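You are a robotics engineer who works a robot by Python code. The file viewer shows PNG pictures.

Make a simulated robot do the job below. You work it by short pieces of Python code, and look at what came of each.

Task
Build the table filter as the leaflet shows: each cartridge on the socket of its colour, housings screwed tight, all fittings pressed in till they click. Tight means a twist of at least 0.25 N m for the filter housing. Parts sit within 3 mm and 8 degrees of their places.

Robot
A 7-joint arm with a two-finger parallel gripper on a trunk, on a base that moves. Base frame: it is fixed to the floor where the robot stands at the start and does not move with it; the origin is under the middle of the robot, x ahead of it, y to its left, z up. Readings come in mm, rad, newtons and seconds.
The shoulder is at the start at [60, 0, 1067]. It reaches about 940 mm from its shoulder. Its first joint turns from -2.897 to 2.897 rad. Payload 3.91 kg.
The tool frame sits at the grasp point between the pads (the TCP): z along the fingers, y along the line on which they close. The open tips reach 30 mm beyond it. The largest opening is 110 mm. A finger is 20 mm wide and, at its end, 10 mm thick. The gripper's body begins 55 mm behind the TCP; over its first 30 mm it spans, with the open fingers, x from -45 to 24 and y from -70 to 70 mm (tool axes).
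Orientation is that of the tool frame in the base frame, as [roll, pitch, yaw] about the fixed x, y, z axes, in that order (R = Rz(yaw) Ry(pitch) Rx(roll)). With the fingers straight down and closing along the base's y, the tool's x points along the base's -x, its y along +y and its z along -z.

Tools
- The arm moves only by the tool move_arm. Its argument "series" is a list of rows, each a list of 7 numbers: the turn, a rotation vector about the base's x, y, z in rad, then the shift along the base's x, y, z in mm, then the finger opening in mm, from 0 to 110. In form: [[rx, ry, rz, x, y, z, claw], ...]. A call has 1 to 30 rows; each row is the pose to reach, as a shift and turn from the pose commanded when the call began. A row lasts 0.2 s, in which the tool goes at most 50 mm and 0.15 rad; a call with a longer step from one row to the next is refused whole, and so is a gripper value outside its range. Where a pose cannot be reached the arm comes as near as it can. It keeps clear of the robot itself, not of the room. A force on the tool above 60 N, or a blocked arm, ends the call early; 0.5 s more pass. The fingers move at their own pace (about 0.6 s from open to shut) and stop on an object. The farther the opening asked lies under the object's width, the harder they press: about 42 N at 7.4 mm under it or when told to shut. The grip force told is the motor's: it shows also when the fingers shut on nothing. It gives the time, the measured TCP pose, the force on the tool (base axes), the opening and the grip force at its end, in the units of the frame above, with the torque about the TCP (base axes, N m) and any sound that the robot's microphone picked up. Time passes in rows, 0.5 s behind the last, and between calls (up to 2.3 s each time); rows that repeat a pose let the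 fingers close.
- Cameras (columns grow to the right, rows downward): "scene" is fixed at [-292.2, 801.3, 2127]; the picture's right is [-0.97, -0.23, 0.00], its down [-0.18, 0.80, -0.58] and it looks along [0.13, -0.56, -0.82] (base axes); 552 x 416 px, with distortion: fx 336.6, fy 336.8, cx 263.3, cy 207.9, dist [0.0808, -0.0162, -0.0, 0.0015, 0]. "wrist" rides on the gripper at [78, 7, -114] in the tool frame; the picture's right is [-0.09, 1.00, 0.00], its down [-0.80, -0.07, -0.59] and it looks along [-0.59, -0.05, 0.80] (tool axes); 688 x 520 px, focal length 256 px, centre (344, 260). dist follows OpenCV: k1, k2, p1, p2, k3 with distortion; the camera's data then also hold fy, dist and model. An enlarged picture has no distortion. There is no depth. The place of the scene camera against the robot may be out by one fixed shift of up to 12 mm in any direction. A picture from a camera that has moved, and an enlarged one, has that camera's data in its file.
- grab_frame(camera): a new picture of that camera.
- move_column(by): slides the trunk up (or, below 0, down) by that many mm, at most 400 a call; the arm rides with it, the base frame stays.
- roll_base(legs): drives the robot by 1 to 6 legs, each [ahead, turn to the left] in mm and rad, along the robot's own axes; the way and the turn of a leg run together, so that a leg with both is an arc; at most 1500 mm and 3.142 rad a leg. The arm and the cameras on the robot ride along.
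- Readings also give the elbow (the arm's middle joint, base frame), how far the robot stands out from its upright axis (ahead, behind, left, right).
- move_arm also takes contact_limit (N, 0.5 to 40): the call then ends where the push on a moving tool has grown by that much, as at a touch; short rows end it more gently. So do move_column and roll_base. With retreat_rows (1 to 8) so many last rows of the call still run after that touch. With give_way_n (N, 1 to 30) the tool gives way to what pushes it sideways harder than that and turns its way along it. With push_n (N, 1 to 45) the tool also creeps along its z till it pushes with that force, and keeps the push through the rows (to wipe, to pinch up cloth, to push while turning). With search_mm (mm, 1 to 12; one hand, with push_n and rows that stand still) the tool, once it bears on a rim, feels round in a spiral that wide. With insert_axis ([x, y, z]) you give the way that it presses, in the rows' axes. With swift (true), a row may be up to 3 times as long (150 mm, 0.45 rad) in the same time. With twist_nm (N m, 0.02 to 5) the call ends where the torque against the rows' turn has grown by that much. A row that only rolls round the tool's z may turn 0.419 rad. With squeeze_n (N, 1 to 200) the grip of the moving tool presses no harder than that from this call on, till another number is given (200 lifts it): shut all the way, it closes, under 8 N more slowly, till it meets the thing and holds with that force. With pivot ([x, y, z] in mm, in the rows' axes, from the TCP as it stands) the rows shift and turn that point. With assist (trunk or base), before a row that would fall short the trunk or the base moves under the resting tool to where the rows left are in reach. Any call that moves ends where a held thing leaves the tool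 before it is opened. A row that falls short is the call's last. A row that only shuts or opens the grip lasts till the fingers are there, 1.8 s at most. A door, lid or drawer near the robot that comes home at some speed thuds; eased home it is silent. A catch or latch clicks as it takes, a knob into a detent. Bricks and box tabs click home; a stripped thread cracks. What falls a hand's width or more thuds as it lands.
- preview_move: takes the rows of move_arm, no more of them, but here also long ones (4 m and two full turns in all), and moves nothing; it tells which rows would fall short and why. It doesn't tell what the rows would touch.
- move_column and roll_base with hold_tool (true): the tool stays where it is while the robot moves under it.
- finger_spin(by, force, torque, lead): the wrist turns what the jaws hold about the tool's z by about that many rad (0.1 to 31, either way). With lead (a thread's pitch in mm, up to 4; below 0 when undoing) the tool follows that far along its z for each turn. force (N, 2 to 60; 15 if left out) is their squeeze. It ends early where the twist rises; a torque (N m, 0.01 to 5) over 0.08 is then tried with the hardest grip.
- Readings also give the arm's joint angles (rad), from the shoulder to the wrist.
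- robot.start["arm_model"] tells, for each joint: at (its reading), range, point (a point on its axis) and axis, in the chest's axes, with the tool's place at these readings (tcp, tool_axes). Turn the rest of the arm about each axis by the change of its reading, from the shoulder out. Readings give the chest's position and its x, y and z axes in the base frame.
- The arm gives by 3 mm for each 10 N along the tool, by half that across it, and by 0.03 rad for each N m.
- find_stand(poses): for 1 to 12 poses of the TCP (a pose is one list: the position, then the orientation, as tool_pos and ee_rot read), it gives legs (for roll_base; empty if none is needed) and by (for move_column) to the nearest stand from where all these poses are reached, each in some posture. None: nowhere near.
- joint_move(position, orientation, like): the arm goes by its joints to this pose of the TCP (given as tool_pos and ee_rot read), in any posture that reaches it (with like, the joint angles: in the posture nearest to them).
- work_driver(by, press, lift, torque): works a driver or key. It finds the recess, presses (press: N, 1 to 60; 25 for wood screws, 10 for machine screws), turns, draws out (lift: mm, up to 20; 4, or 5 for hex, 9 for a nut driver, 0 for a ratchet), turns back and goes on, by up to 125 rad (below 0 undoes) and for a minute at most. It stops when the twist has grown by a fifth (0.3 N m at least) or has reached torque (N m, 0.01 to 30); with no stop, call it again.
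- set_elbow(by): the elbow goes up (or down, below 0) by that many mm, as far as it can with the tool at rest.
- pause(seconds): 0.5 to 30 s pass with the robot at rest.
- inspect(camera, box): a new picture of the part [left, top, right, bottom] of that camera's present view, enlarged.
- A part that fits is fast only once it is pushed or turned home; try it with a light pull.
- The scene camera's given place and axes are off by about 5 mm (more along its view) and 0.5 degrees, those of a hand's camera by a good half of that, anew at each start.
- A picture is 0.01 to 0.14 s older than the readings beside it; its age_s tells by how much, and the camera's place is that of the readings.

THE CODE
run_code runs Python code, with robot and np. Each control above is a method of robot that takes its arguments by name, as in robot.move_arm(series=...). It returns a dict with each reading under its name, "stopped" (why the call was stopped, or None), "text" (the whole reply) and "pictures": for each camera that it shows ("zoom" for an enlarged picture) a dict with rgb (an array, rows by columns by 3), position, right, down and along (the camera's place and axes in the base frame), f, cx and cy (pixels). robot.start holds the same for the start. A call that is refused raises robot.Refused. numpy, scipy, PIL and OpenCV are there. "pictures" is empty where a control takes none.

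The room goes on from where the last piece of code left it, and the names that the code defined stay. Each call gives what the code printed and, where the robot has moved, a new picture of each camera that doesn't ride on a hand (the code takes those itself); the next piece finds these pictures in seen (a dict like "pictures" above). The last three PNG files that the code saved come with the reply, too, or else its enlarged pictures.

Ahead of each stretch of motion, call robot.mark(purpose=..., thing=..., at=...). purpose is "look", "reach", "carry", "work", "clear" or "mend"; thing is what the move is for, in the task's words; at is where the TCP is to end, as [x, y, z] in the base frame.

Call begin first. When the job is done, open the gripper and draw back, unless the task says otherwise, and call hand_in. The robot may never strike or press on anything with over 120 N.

Request:
begin()

```text
The code runs in /workdir/runs/start0.
time_s: 0.0
tool_pos: [226.4, -261.0, 1126.8]
ee_rot: [3.139, 0.0, -3.141]
wrist_force: [0.2, -0.1, -0.3]
moment: [-0.04, 0.0, -0.02]
width: 109.8
grasp_force: 0.0
joint angles: [0.351, -0.195, -0.569, 2.175, -0.115, 1.134, -0.862]
elbow: [12.7, -5.6, 1447.1]
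trunk travel left (down, up): [-512.0, 98.0]
robot x, y, heading: [-2.5, -0.0, 0.002]
stands out: [282.0, 250.0, 258.0, 330.0]
chest position: [0.9, 0.2, 1066.0]
chest axes: [[1.0, 0.0, 0.0], [0.0, 1.0, 0.0], [0.0, 0.0, 1.0]]
at 0 s; pictures: scene
```

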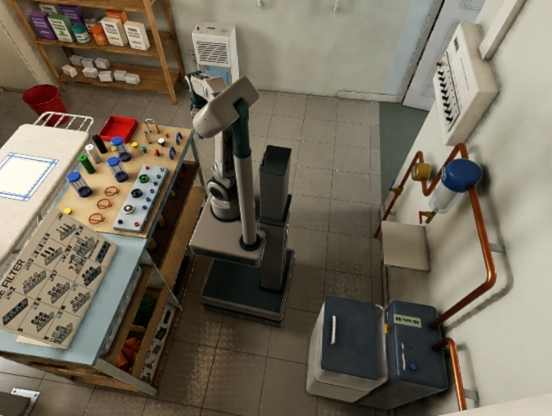

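```python
from PIL import Image
import json
print({k:(v if k not in('pictures','text') else None) for k,v in robot.start.items()})
for k,p in robot.start['pictures'].items(): print(k,{a:b for a,b in p.items() if a!='rgb'})
r=robot.inspect(camera='scene',box=[0,200,130,360]); Image.fromarray(r['pictures']['zoom']['rgb']).save('a.png'); print(r['text'])
r=robot.inspect(camera='scene',box=[50,105,200,245]); Image.fromarray(r['pictures']['zoom']['rgb']).save('b.png'); print(r['text'])
r=robot.grab_frame(camera='wrist'); Image.fromarray(r['pictures']['wrist']['rgb']).save('c.png'); print(r['text'])
print({a:b for a,b in r['pictures']['wrist'].items() if a!='rgb'})
```

```text
{'stopped': None, 'text': None, 'time_s': 0.0, 'tool_pos': [226.4, -261.0, 1126.8], 'ee_rot': [3.139, 0.0, -3.141], 'wrist_force': [0.2, -0.1, -0.3], 'moment': [-0.04, 0.0, -0.02], 'width': 109.8, 'grasp_force': 0.0, 'joint angles': [0.351, -0.195, -0.569, 2.175, -0.115, 1.134, -0.862], 'elbow': [12.7, -5.6, 1447.1], 'trunk travel left (down, up)': [-512.0, 98.0], 'robot x, y, heading': [-2.5, -0.0, 0.002], 'stands out': [282.0, 250.0, 258.0, 330.0], 'chest position': [0.9, 0.2, 1066.0], 'chest axes': [[1.0, 0.0, 0.0], [0.0, 1.0, 0.0], [0.0, 0.0, 1.0]], 'pictures': None, 'arm_model': {'at': [0.35099, -0.1953, -0.56828, 2.17538, -0.11554, 1.13394, -0.86149], 'range': [[-2.86234, 2.86234], [-1.46608, 2.05949], [-2.56563, 2.56563], [0.03491, 2.56563], [-2.86234, 2.86234], [-2.00713, 2.00713], [-3.00197, 3.00197]], 'point': [[60.0, 0.0, -159.9], [60.0, 0.0, 0.1], [39.2, 7.6, 111.9], [13.1, -4.5, 379.0], [86.3, -96.4, 365.7], [226.7, -260.1, 265.0], [226.7, -260.1, 195.0]], 'axis': [[0.0, 0.0, -1.0], [0.3438, 0.939, 0.0], [-0.1822, 0.0667, 0.981], [0.7855, 0.61, 0.1044], [0.5901, -0.6876, -0.4231], [0.7588,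 0.6513, 0.0], [0.0, 0.0, -1.0]], 'slides': [False, False, False, False, False, False, False], 'tcp': [226.7, -260.1, 60.0], 'tool_axes': [[-1.0, 0.0, 0.0], [0.0, 1.0, 0.0], [0.0, 0.0, -1.0]]}}
scene {'position': array([-292.2,  801.3, 2127. ]), 'right': array([-0.9743, -0.2251,  0.    ]), 'down': array([-0.184 ,  0.7966, -0.5759]), 'along': array([ 0.1296, -0.5611, -0.8175]), 'f': 336.6, 'cx': 263.3, 'cy': 207.9, 'fy': 336.8, 'dist': array([ 0.0808, -0.0162, -0.    ,  0.0015,  0.    ]), 'model': 'radial', 'age_s': 0.028}
wrist {'position': array([ 148.2, -250.7, 1241.9]), 'right': array([8.850e-02, 9.961e-01, 3.000e-04]), 'down': array([ 0.8009, -0.0713,  0.5946]), 'along': array([ 0.5923, -0.0524, -0.804 ]), 'f': 256.4, 'cx': 344.0, 'cy': 260.0, 'age_s': 0.047}
2.67 times; it has an f, cx and cy of its own
3.01 times; it has an f, cx and cy of its own
taken
{'position': array([ 148.2, -250.7, 1241.9]), 'right': array([8.850e-02, 9.961e-01, 3.000e-04]), 'down': array([ 0.8009, -0.0713,  0.5946]), 'along': array([ 0.5923, -0.0524, -0.804 ]), 'f': 256.4, 'cx': 344.0, 'cy': 260.0, 'age_s': 0.047}
at 0 s; pictures: a.png, b.png, c.png
```

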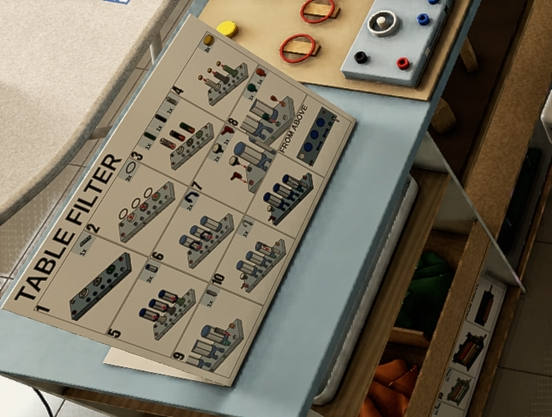

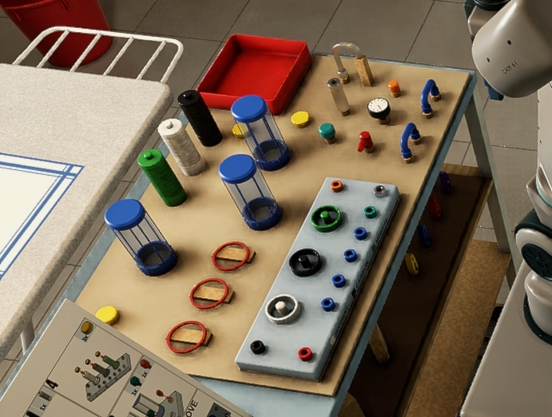

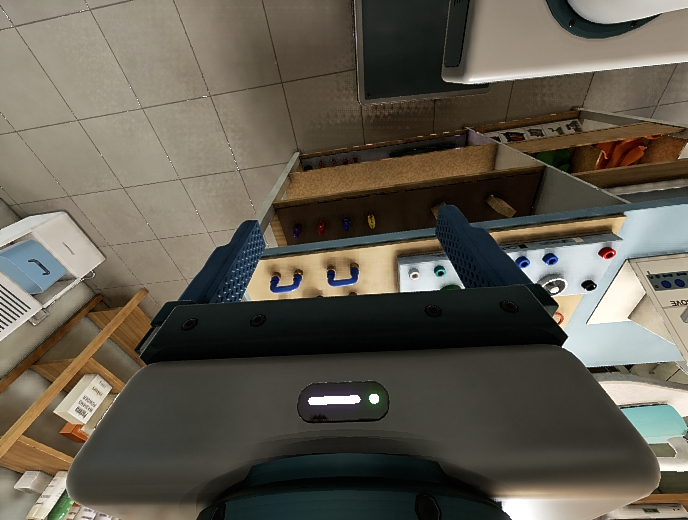

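```python
import cv2
def zoom(cam,box,name=None):
    r=robot.inspect(camera=cam,box=box); p=r['pictures']['zoom']
    if name: Image.fromarray(p['rgb']).save(name)
    return p
# mosaic of the leaflet at 6x+
sc=robot.start['pictures']['scene']
tiles=[]
for x0 in range(-0,140,45):
    for y0 in range(200,360,35):
        p=zoom('scene',[x0,y0,x0+69,y0+52]); tiles.append(p)
print(p['rgb'].shape,{a:b for a,b in p.items() if a!='rgb'})
def proj(p,X):
    X=np.asarray(X,float)-p['position']
    z=X@p['along']; x=X@p['right']/z; y=X@p['down']/z
    if 'dist' in p and p['dist'] is not None:
        k1,k2,p1,p2,k3=p['dist']; r2=x*x+y*y; s=1+k1*r2+k2*r2*r2+k3*r2**3
        x,y=x*s+2*p1*x*y+p2*(r2+2*x*x), y*s+p1*(r2+2*y*y)+2*p2*x*y
    return np.stack([p['cx']+p['f']*x,p['cy']+p.get('fy',p['f'])*y],-1)
def ray(p,u,v):
    x=(u-p['cx'])/p['f']; y=(v-p['cy'])/p.get('fy',p['f'])
    if 'dist' in p and p['dist'] is not None:
        q=cv2.undistortPoints(np.array([[[x,y]]],float),np.eye(3),np.array(p['dist'],float))[0,0]; x,y=q
    d=p['along']+x*p['right']+y*p['down']; return d/np.linalg.norm(d)
def hit(p,u,v,z):
    d=ray(p,u,v); return p['position']+d*(z-p['position'][2])/d[2]
def tri(obs):
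    A=np.zeros((3,3));b=np.zeros(3)
    for p,u,v in obs:
        d=ray(p,u,v);M=np.eye(3)-np.outer(d,d);A+=M;b+=M@p['position']
    X=np.linalg.solve(A,b)
    return X,[np.round(proj(p,X)-[u,v],1) for p,u,v in obs]
pa=zoom('scene',[0,200,130,360]); pb=zoom('scene',[50,105,200,245]); w0=robot.grab_frame(camera='wrist')['pictures']['wrist']
print(tri([(pb,305,352),(w0,607,252)]))
print(tri([(pb,379,189),(w0,415,273)]))
print(tri([(pb,257,346),(w0,589,285)]))
print(tri([(pb,370,211),(w0,439,270)]))
for u,v in [(191,14),(356,121),(232,385),(0,308)]:
    print([hit(pa,u,v,z).round() for z in (780,850,900)])
```

```text
(417, 552, 3) {'position': array([-292.2,  801.3, 2127. ]), 'right': array([-0.9743, -0.2251,  0.    ]), 'down': array([-0.184 ,  0.7966, -0.5759]), 'along': array([ 0.1296, -0.5611, -0.8175]), 'f': 2743.3, 'cx': 1025.4, 'cy': -1051.3, 'age_s': 0.028}
(array([420.09410424, 156.17155927, 895.75483233]), [array([-2.5, -1.5]), array([ 0.3, -2.5])])
(array([ 432.54727092, -154.5917465 ,  903.72945157]), [array([-1.1, -1. ]), array([ 0.2, -1.3])])
(array([492.92689313, 161.62414288, 895.43212514]), [array([-2.5, -1.8]), array([ 0.3, -2.4])])
(array([ 432.7651285 , -112.70360203,  898.13609477]), [array([-1.7, -1.4]), array([ 0.2, -2. ])])
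[array([907.,  89., 780.]), array([845., 126., 850.]), array([800., 152., 900.])]
[array([507., 226., 780.]), array([466., 256., 850.]), array([436., 277., 900.])]
[array([482., 658., 780.]), array([442., 665., 850.]), array([413., 671., 900.])]
[array([879., 637., 780.]), array([818., 646., 850.]), array([775., 652., 900.])]
at 0 s; pictures: 024_zoom.png, 025_zoom.png, 026_zoom.png
```

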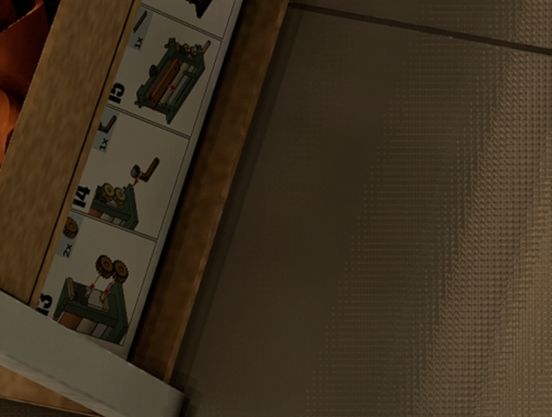

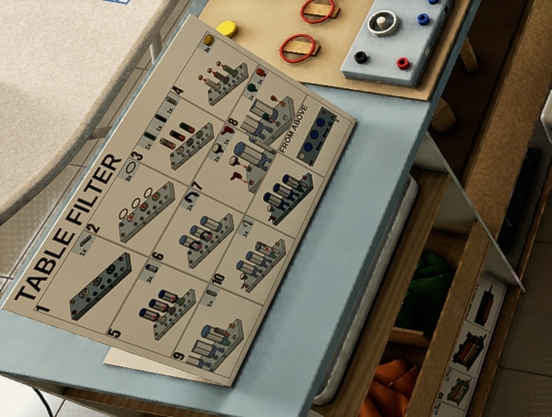

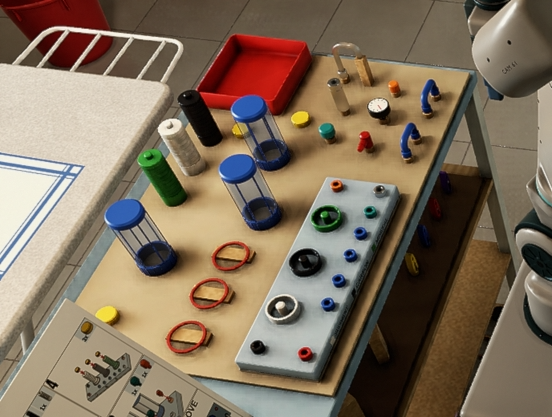

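```python
def dirs(p,uv): 
    return np.array([ray(p,u,v) for u,v in uv])
cor=dirs(pa,[(0,308),(191,14),(356,121),(232,385)])
n=np.stack([cor@pa['right']/(cor@pa['along']),cor@pa['down']/(cor@pa['along'])],1)
W,H=2400,1800
Hm=cv2.getPerspectiveTransform(np.float32([[0,0],[W,0],[W,H],[0,H]]),np.float32(n*1000))
Hm=np.diag([1e-3,1e-3,1])@Hm
out=np.zeros((H,W,3));wt=np.zeros((H,W))
for t in tiles:
    K=np.array([[t['f'],0,t['cx']],[0,t['f'],t['cy']],[0,0,1]])
    M=K@Hm
    im=cv2.warpPerspective(t['rgb'],M,(W,H),flags=cv2.INTER_CUBIC|cv2.WARP_INVERSE_MAP)
    m=np.zeros(t['rgb'].shape[:2],np.float32);m[4:-4,4:-4]=1
    m=cv2.warpPerspective(m,M,(W,H),flags=cv2.INTER_NEAREST|cv2.WARP_INVERSE_MAP)
    out+=im*m[...,None];wt+=m
out=(out/np.maximum(wt,1)[...,None])
leaf=np.clip(255*(out/200)**0.8,0,255).astype(np.uint8)
Image.fromarray(leaf[200:1300,:1250]).save('a.png')
Image.fromarray(leaf[200:1300,1150:]).save('b.png')
Image.fromarray(leaf[1200:,:]).resize((1800,450)).save('c.png')
```

```text
at 0 s; pictures: a.png, b.png, c.png
```

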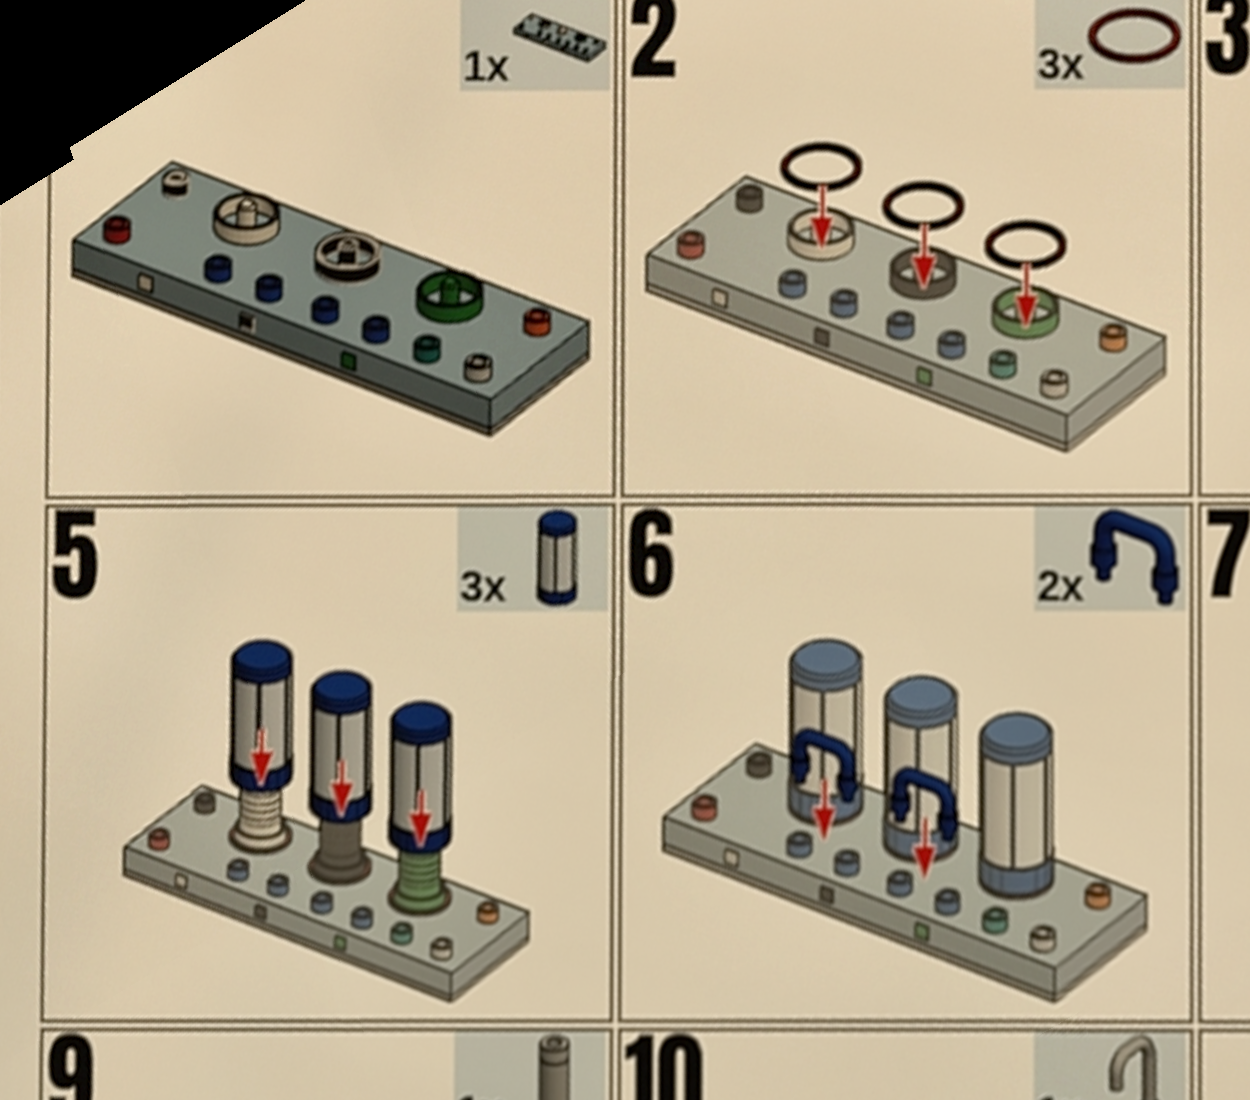

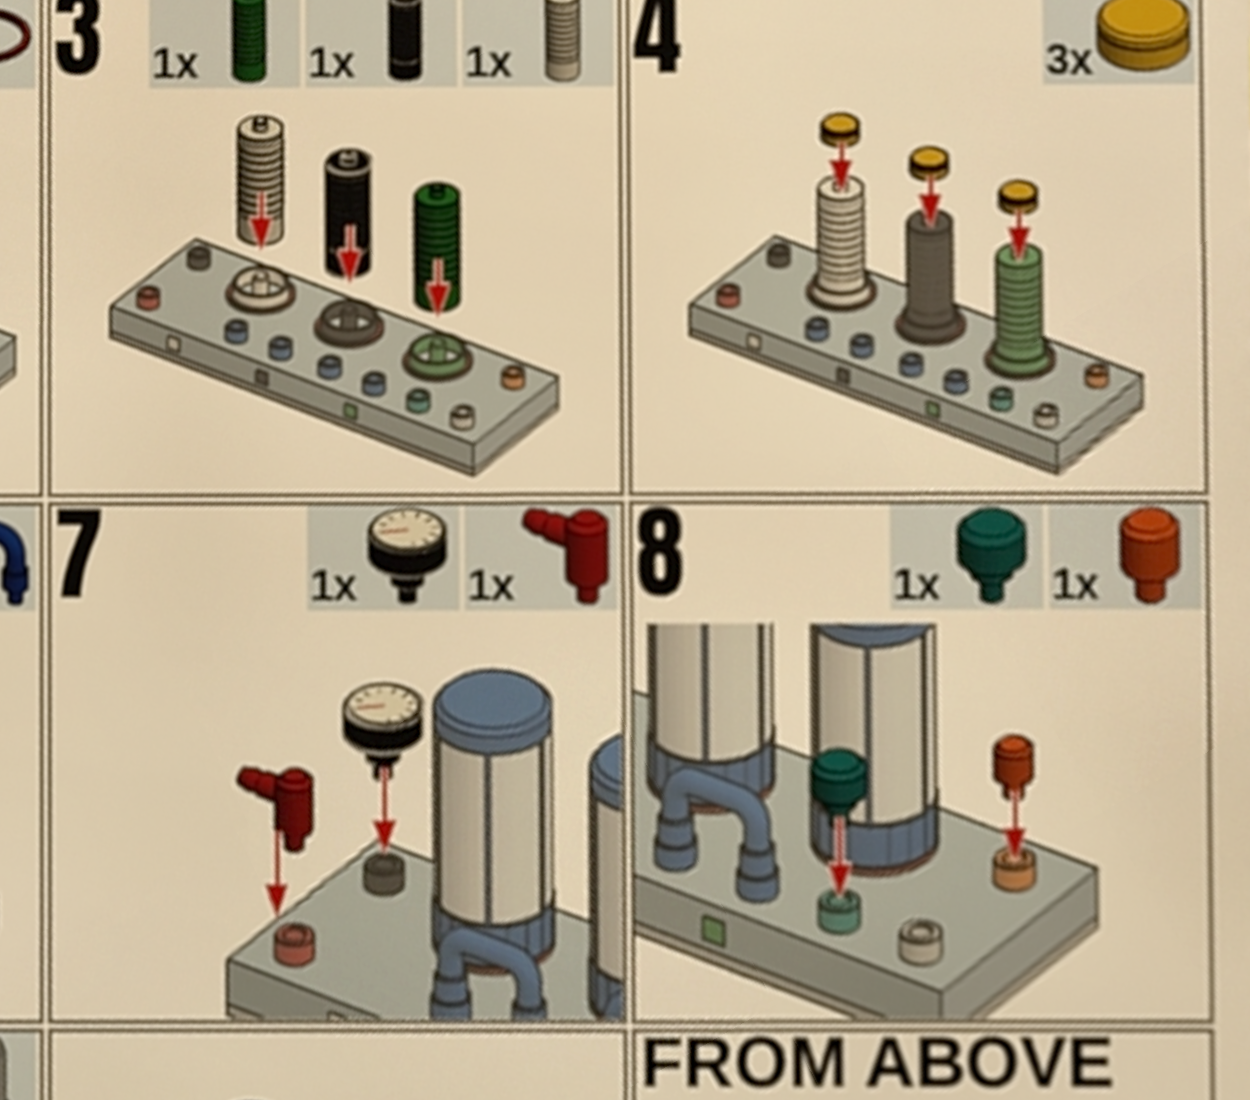

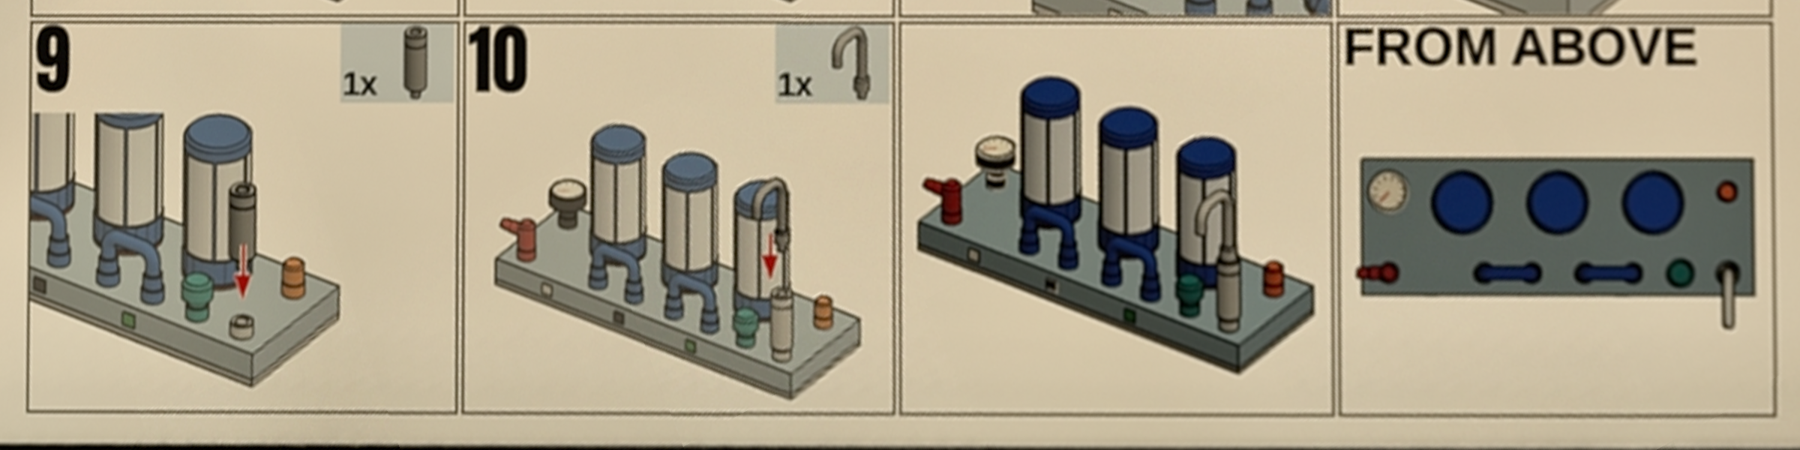

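```python
def zs(cam,box,name,sc=2):
    p=zoom(cam,box); Image.fromarray(p['rgb']).resize((p['rgb'].shape[1]*sc,p['rgb'].shape[0]*sc),Image.BICUBIC).save(name); return p
s1=zs('scene',[125,110,200,167],'a.png')
s2=zs('scene',[100,160,192,235],'b.png')
s3=zs('scene',[60,125,150,200],'c.png')
```

```text
at 0 s; pictures: a.png, b.png, c.png
```

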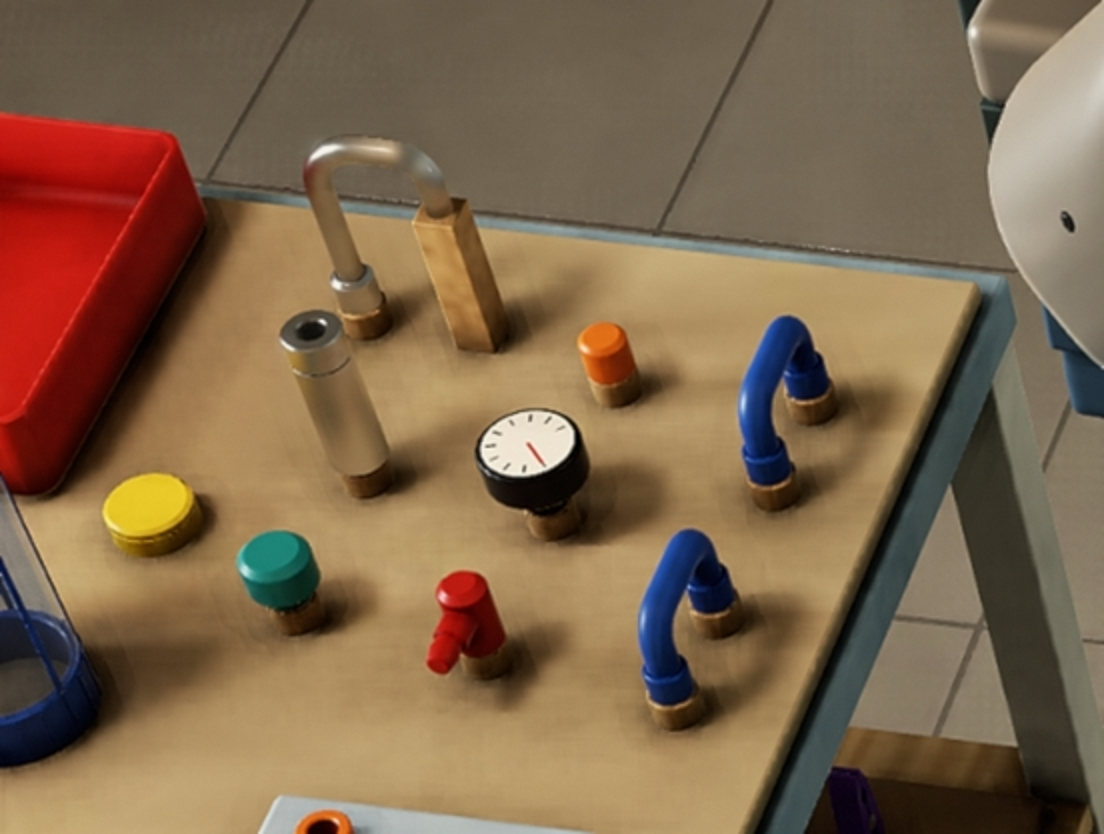

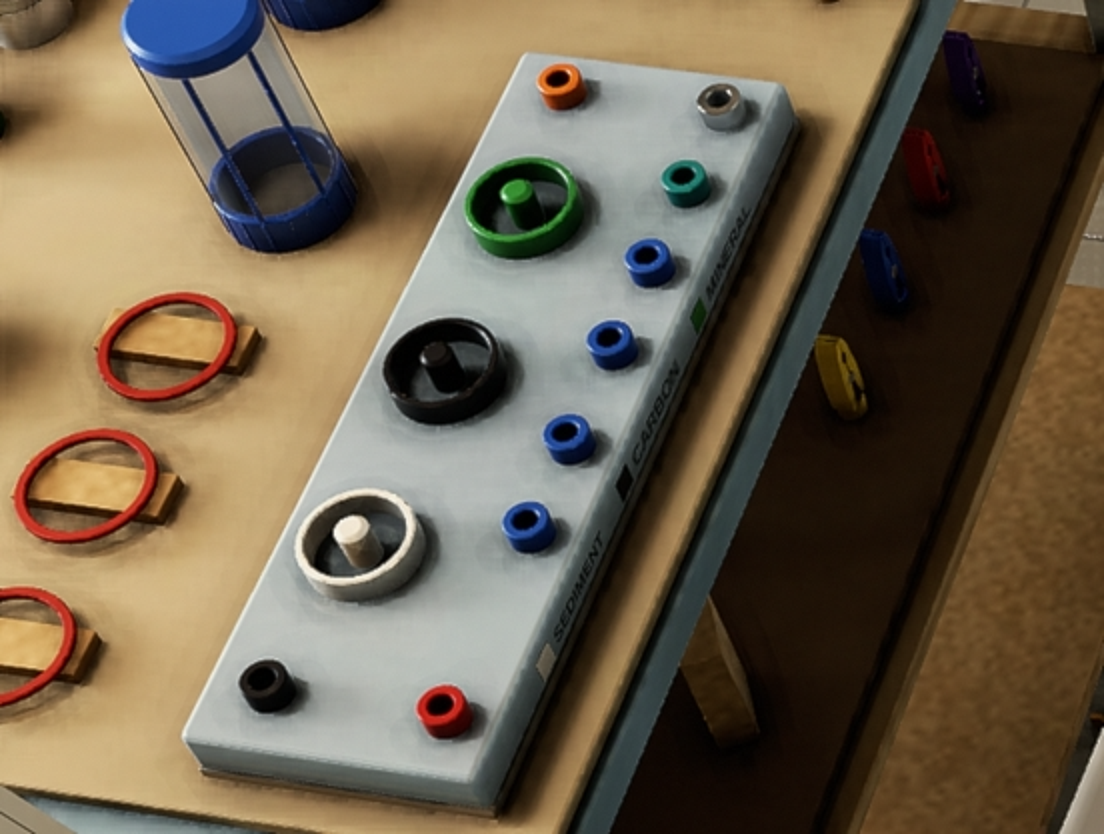

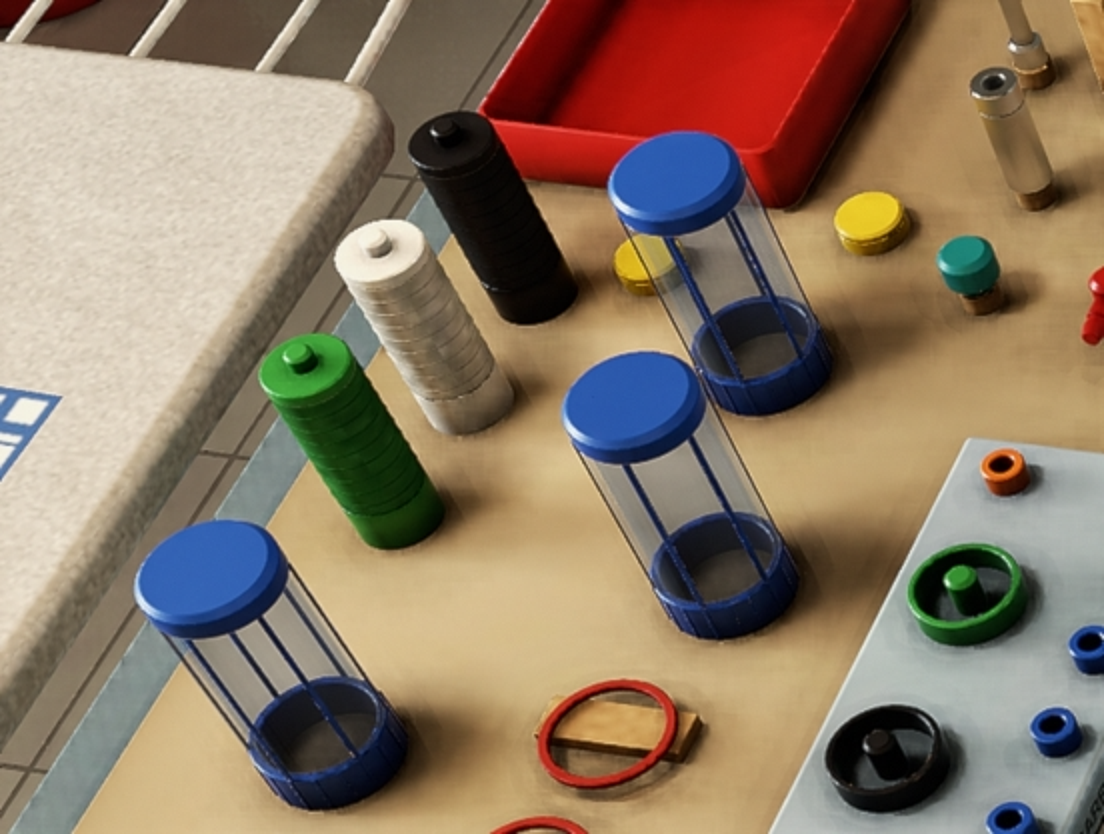

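```python
s4=zs('scene',[60,175,135,232],'a.png')
Image.fromarray(leaf[1230:1770,1200:2400]).resize((1800,810),Image.BICUBIC).save('b.png')
wz=zs('wrist',[240,220,640,340],'c.png')
```

```text
at 0 s; pictures: a.png, b.png, c.png
```

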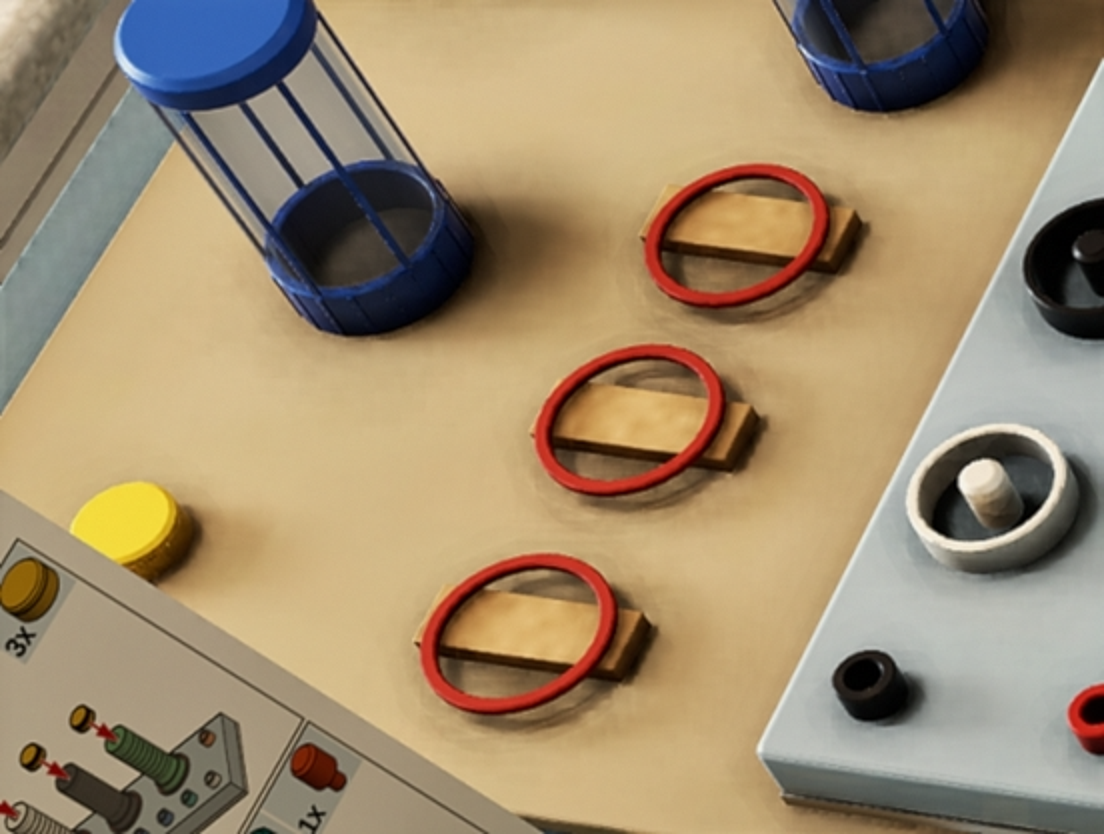

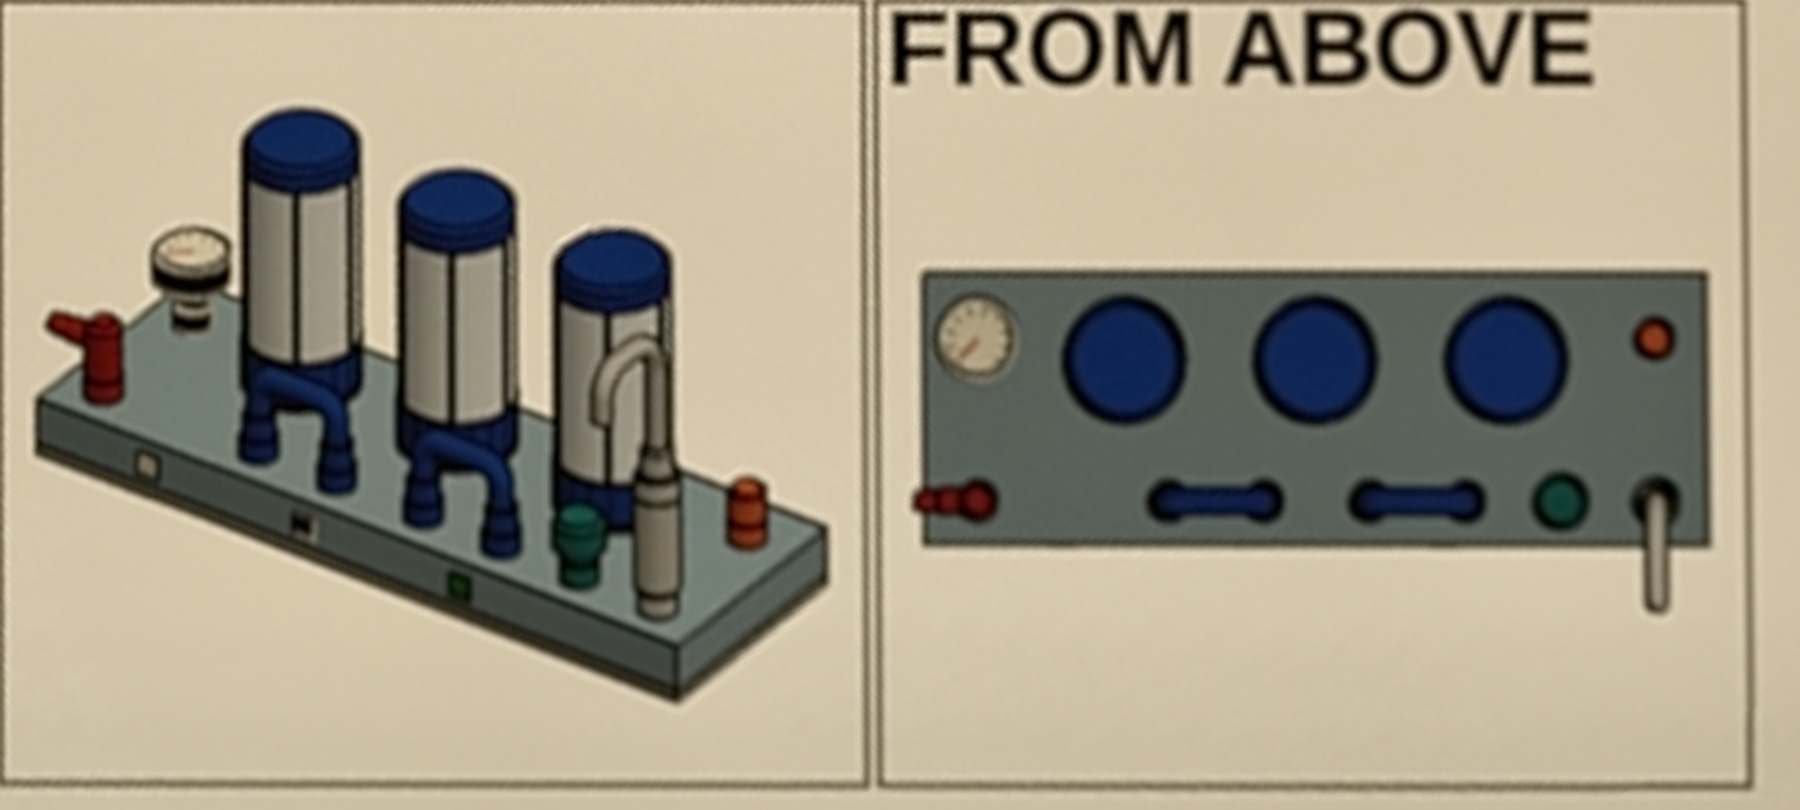

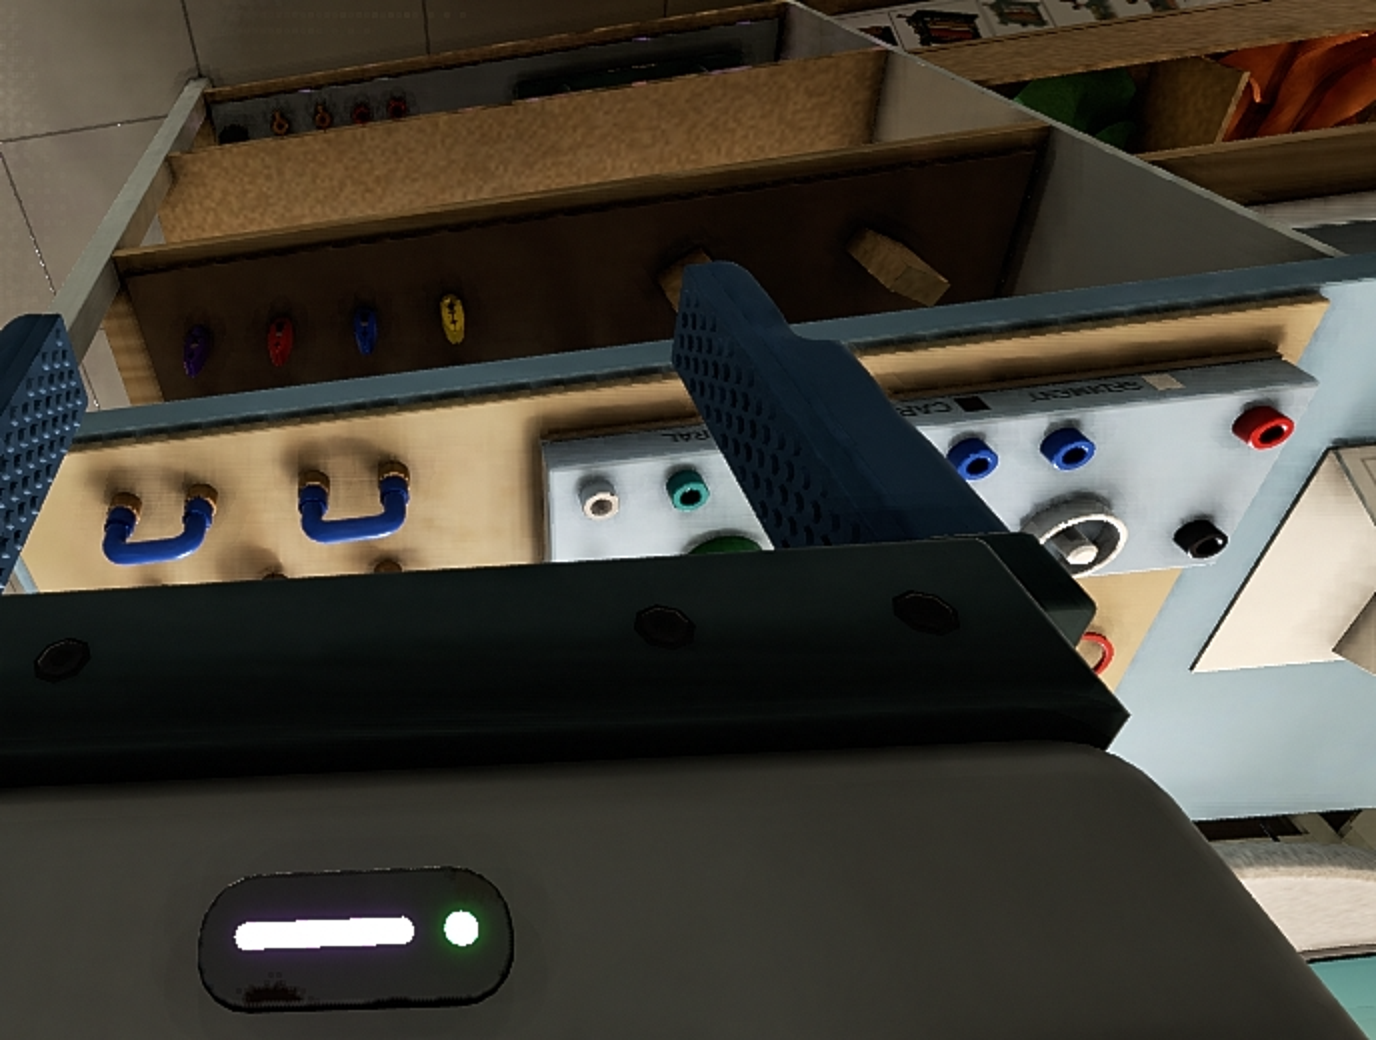

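```python
np.set_printoptions(precision=1,suppress=True,linewidth=160)
def scl(p,sc=2):
    q=dict(p); q['f']=p['f']*sc; q['cx']=p['cx']*sc; q['cy']=p['cy']*sc
    if 'fy' in p: q['fy']=p['fy']*sc
    q['rgb']=np.array(Image.fromarray(p['rgb']).resize((p['rgb'].shape[1]*sc,p['rgb'].shape[0]*sc),Image.BICUBIC)); return q
S1,S2,S3,S4,WZ=[scl(p) for p in (s1,s2,s3,s4,wz)]
for n,a,b in [('grey',(719,99),(600,506)),('teal',(685,176),(690,496)),('b2',(568,432),(978,465)),('b1',(527,520),(1073,454)),('red',(443,705),(1271,431)),('black',(265,680),(1209,545)),('wpin',(351,528),(1083,553))]:
    print(n,tri([(S2,*a),(WZ,*b)]))
for n,a in dict(orange=(560,79),grey=(719,99),teal=(685,176),b4=(649,256),b3=(611,338),b2=(568,432),b1=(527,520),red=(443,705),black=(265,680),W=(357,537),K=(441,363),G=(521,200)).items():
    print(n,hit(S2,*a,900))
for n,a in dict(r1=(518,633),r2=(629,420),r3=(737,235),cap=(125,520)).items(): print(n,hit(S4,*a,872))
for n,a in dict(g=(394,510),w=(467,397),k=(532,288),h1=(332,750),h2=(727,582),h3=(765,362),c2=(650,268),c3=(873,228)).items(): print(n,hit(S3,*a,860))
print(robot.preview_move(series=[[0,0,0,350,380,-120,80]])['text'])
```

```text
grey (array([ 434.8, -155.1,  904.2]), [array([-9.4, -8.4]), array([  1.3, -10.5])])
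teal (array([ 432.5, -111.4,  903.5]), [array([-10.3,  -8.7]), array([  1.3, -11.1])])
b2 (array([426.7,  25.1, 900.9]), [array([-12.6,  -9. ]), array([  1.3, -12.5])])
b1 (array([424.9,  69.1, 899.8]), [array([-12.8,  -8.7]), array([  1.3, -12.4])])
red (array([420.1, 157.8, 898.8]), [array([-13.4,  -8.3]), array([  1.4, -12.4])])
black (array([492.2, 162.5, 899.7]), [array([-13.1,  -9.7]), array([  1.3, -11.6])])
wpin (array([486.3,  92.7, 906.9]), [array([-10.4,  -8.2]), array([ 1.1, -9.8])])
orange [ 503.4 -150.1  900. ]
grey [ 431.3 -154.8  900. ]
teal [ 428.3 -110.6  900. ]
b4 [425.5 -66.  900. ]
b3 [423.1 -21.6 900. ]
b2 [420.3  27.6 900. ]
b1 [418.   72.1 900. ]
red [412.6 160.8 900. ]
black [485.  165.7 900. ]
W [480.5  95.  900. ]
K [486.    6.4 900. ]
G [490.9 -82.4 900. ]
r1 [612.4 160.5 872. ]
r2 [618.4  80.4 872. ]
r3 [620.4   6.1 872. ]
cap [750.5 149.8 872. ]
g [781.3 -95.3 860. ]
w [ 783.4 -164.5  860. ]
k [ 788.1 -233.7  860. ]
h1 [738.6  32.7 860. ]
h2 [618.4 -90.2 860. ]
h3 [ 661.6 -214.9  860. ]
c2 [ 740.8 -257.9  860. ]
c3 [ 651.  -305.5  860. ]
every row is in reach
at 0 s; pictures: scene
```

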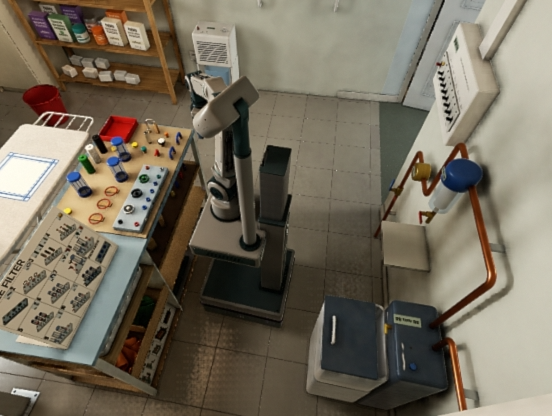

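```python
import time
from scipy.spatial.transform import Rotation as Ro, Slerp
from scipy.optimize import least_squares
from scipy import ndimage as ndi
ST=dict(robot.start)
def upd(r,show=True):
    global ST
    ST=r
    if show: print('pos',r['tool_pos'],'rot',r['ee_rot'],'F',r['wrist_force'],'M',r['moment'],'w',r['width'],'g',r['grasp_force'],'stop',r['stopped'],{k:v for k,v in r.items() if 'sound' in k or 'heard' in k})
    return r
def P(): return np.array(ST['tool_pos'],float)
def Rm(): return Ro.from_euler('xyz',ST['ee_rot'])
def RY(deg,tilt=None):
    r=Ro.from_euler('z',deg,degrees=True)*Ro.from_matrix(np.diag([-1.,1,-1]))
    return r if tilt is None else Ro.from_rotvec(np.radians(tilt))*r
CLAW=110.
def path_rows(pts,R=None,w=None,v=40.,blend=30.,rspan=(0,1),wspan=(0,.7),vend=None):
    """smooth rows through pts (absolute), corners blended; v = peak mm per row"""
    p0=P(); Q=[p0]+[np.array(q,float) for q in pts]
    dense=[Q[0]]
    for i in range(1,len(Q)-1):
        a,b,c=Q[i-1],Q[i],Q[i+1]
        la,lc=np.linalg.norm(a-b),np.linalg.norm(c-b)
        s=b+(a-b)/max(la,1e-6)*min(blend,la/2); e=b+(c-b)/max(lc,1e-6)*min(blend,lc/2)
        for t in np.linspace(0,1,15): dense.append((1-t)**2*s+2*t*(1-t)*b+t*t*e)
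    dense.append(Q[-1]); dense=np.array(dense)
    L=np.r_[0,np.cumsum(np.linalg.norm(np.diff(dense,axis=0),axis=1)+1e-9)]
    rv=np.zeros(3) if R is None else (R*Rm().inv()).as_rotvec()
    w1=CLAW if w is None else w
    for n in range(2,31):
        k=np.arange(1,n+1); sp=np.minimum(1,np.minimum(k/2.5,(n+1-k)/3.5)); s=np.cumsum(sp)/sp.sum()
        fr=np.clip((s-rspan[0])/(rspan[1]-rspan[0]),0,1)
        if np.diff(np.r_[0,s]).max()*L[-1]<=v and np.diff(np.r_[0,fr]).max()*np.linalg.norm(rv)<=0.14: break
    fw=np.clip((s-wspan[0])/(wspan[1]-wspan[0]),0,1)
    rows=[]
    for i in range(n):
        x=np.array([np.interp(s[i]*L[-1],L,dense[:,j]) for j in range(3)])-p0
        rows.append([*(rv*fr[i]),*x,w1 if fw[i]>0 else CLAW])
    return [[float(a) for a in r] for r in rows],w1
def go(pts,R=None,w=None,v=40.,blend=30.,rspan=(0,1),wspan=(0,.7),tail=(),**kw):
    global CLAW
    rows,w1=path_rows(pts,R,w,v,blend,rspan,wspan)
    for t in tail: rows.append(rows[-1][:6]+[float(t)]); w1=float(t)
    r=robot.move_arm(series=rows,**kw); CLAW=rows[-1][6]
    return upd(r)
VIEWS={}
def mosaic(name,k=4,box=(0,0,688,390)):
    tw,th=688/k,520/k
    base=robot.grab_frame(camera='wrist')['pictures']['wrist']
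    x0,y0,x1,y1=box
    W,H=int((x1-x0)*k),int((y1-y0)*k)
    big=dict(base); big['f']=base['f']*k; big['cx']=(base['cx']-x0)*k; big['cy']=(base['cy']-y0)*k
    out=np.zeros((H,W,3),np.float32); wt=np.zeros((H,W),np.float32)
    xs=np.linspace(x0,x1-tw,max(1,int(np.ceil((x1-x0-tw)/tw-1e-6))+1)); ys=np.linspace(y0,y1-th,max(1,int(np.ceil((y1-y0-th)/th-1e-6))+1))
    for x in xs:
        for y in ys:
            t=zoom('wrist',[float(x),float(y),float(x+tw),float(y+th)])
            s=t['f']/big['f']
            M=np.array([[s,0,t['cx']-0.5-s*(big['cx']-0.5)],[0,s,t['cy']-0.5-s*(big['cy']-0.5)]])
            im=cv2.warpAffine(t['rgb'],M,(W,H),flags=cv2.INTER_LINEAR|cv2.WARP_INVERSE_MAP,borderMode=cv2.BORDER_REPLICATE)
            m=cv2.warpAffine(np.ones(t['rgb'].shape[:2],np.float32),M,(W,H),flags=cv2.INTER_LINEAR|cv2.WARP_INVERSE_MAP)
            out+=im*m[...,None]; wt+=m
    big['rgb']=(out/np.maximum(wt,1e-3)[...,None]).astype(np.uint8)
    big['tp']=P(); big['tR']=Rm(); big['w']=ST['width']
    VIEWS[name]=big
    return big
def save(im,name):
    Image.fromarray(im).save(name)
t=time.time(); v0=mosaic('v0',4,(172,130,688,390)); print(time.time()-t)
robot.mark(purpose='reach',thing='O-ring',at=[620,6,900])
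r=go([[480,-100,1090]],R=RY(3.3))
print(r['text'])
v1=mosaic('v1'); save(v1['rgb'][:1300,200:2500],'a.png')
```

```text
12.304678440093994
pos [480.1, -97.9, 1088.6] rot [-3.138, -0.003, -3.089] F [0.3, 0.7, 0.2] M [0.02, 0.01, -0.01] w 109.8 g 0.0 stop None {}
time_s: 2.5
tool_pos: [480.1, -97.9, 1088.6]
ee_rot: [-3.138, -0.003, -3.089]
wrist_force: [0.3, 0.7, 0.2]
moment: [0.02, 0.01, -0.01]
width: 109.8
grasp_force: 0.0
joint angles: [0.049, 0.194, -0.202, 1.892, 0.037, 1.063, -0.318]
elbow: [168.8, -11.8, 1433.1]
joints allow a turn about the tool's z of: [3.491, -2.793]
trunk travel left (down, up): [-512.0, 98.0]
robot x, y, heading: [-2.5, -0.0, 0.002]
stands out: [533.0, 250.0, 258.0, 258.0]
chest position: [0.9, 0.2, 1066.0]
chest axes: [[1.0, 0.0, 0.0], [0.0, 1.0, 0.0], [0.0, 0.0, 1.0]]
at 2 s; pictures: scene
```

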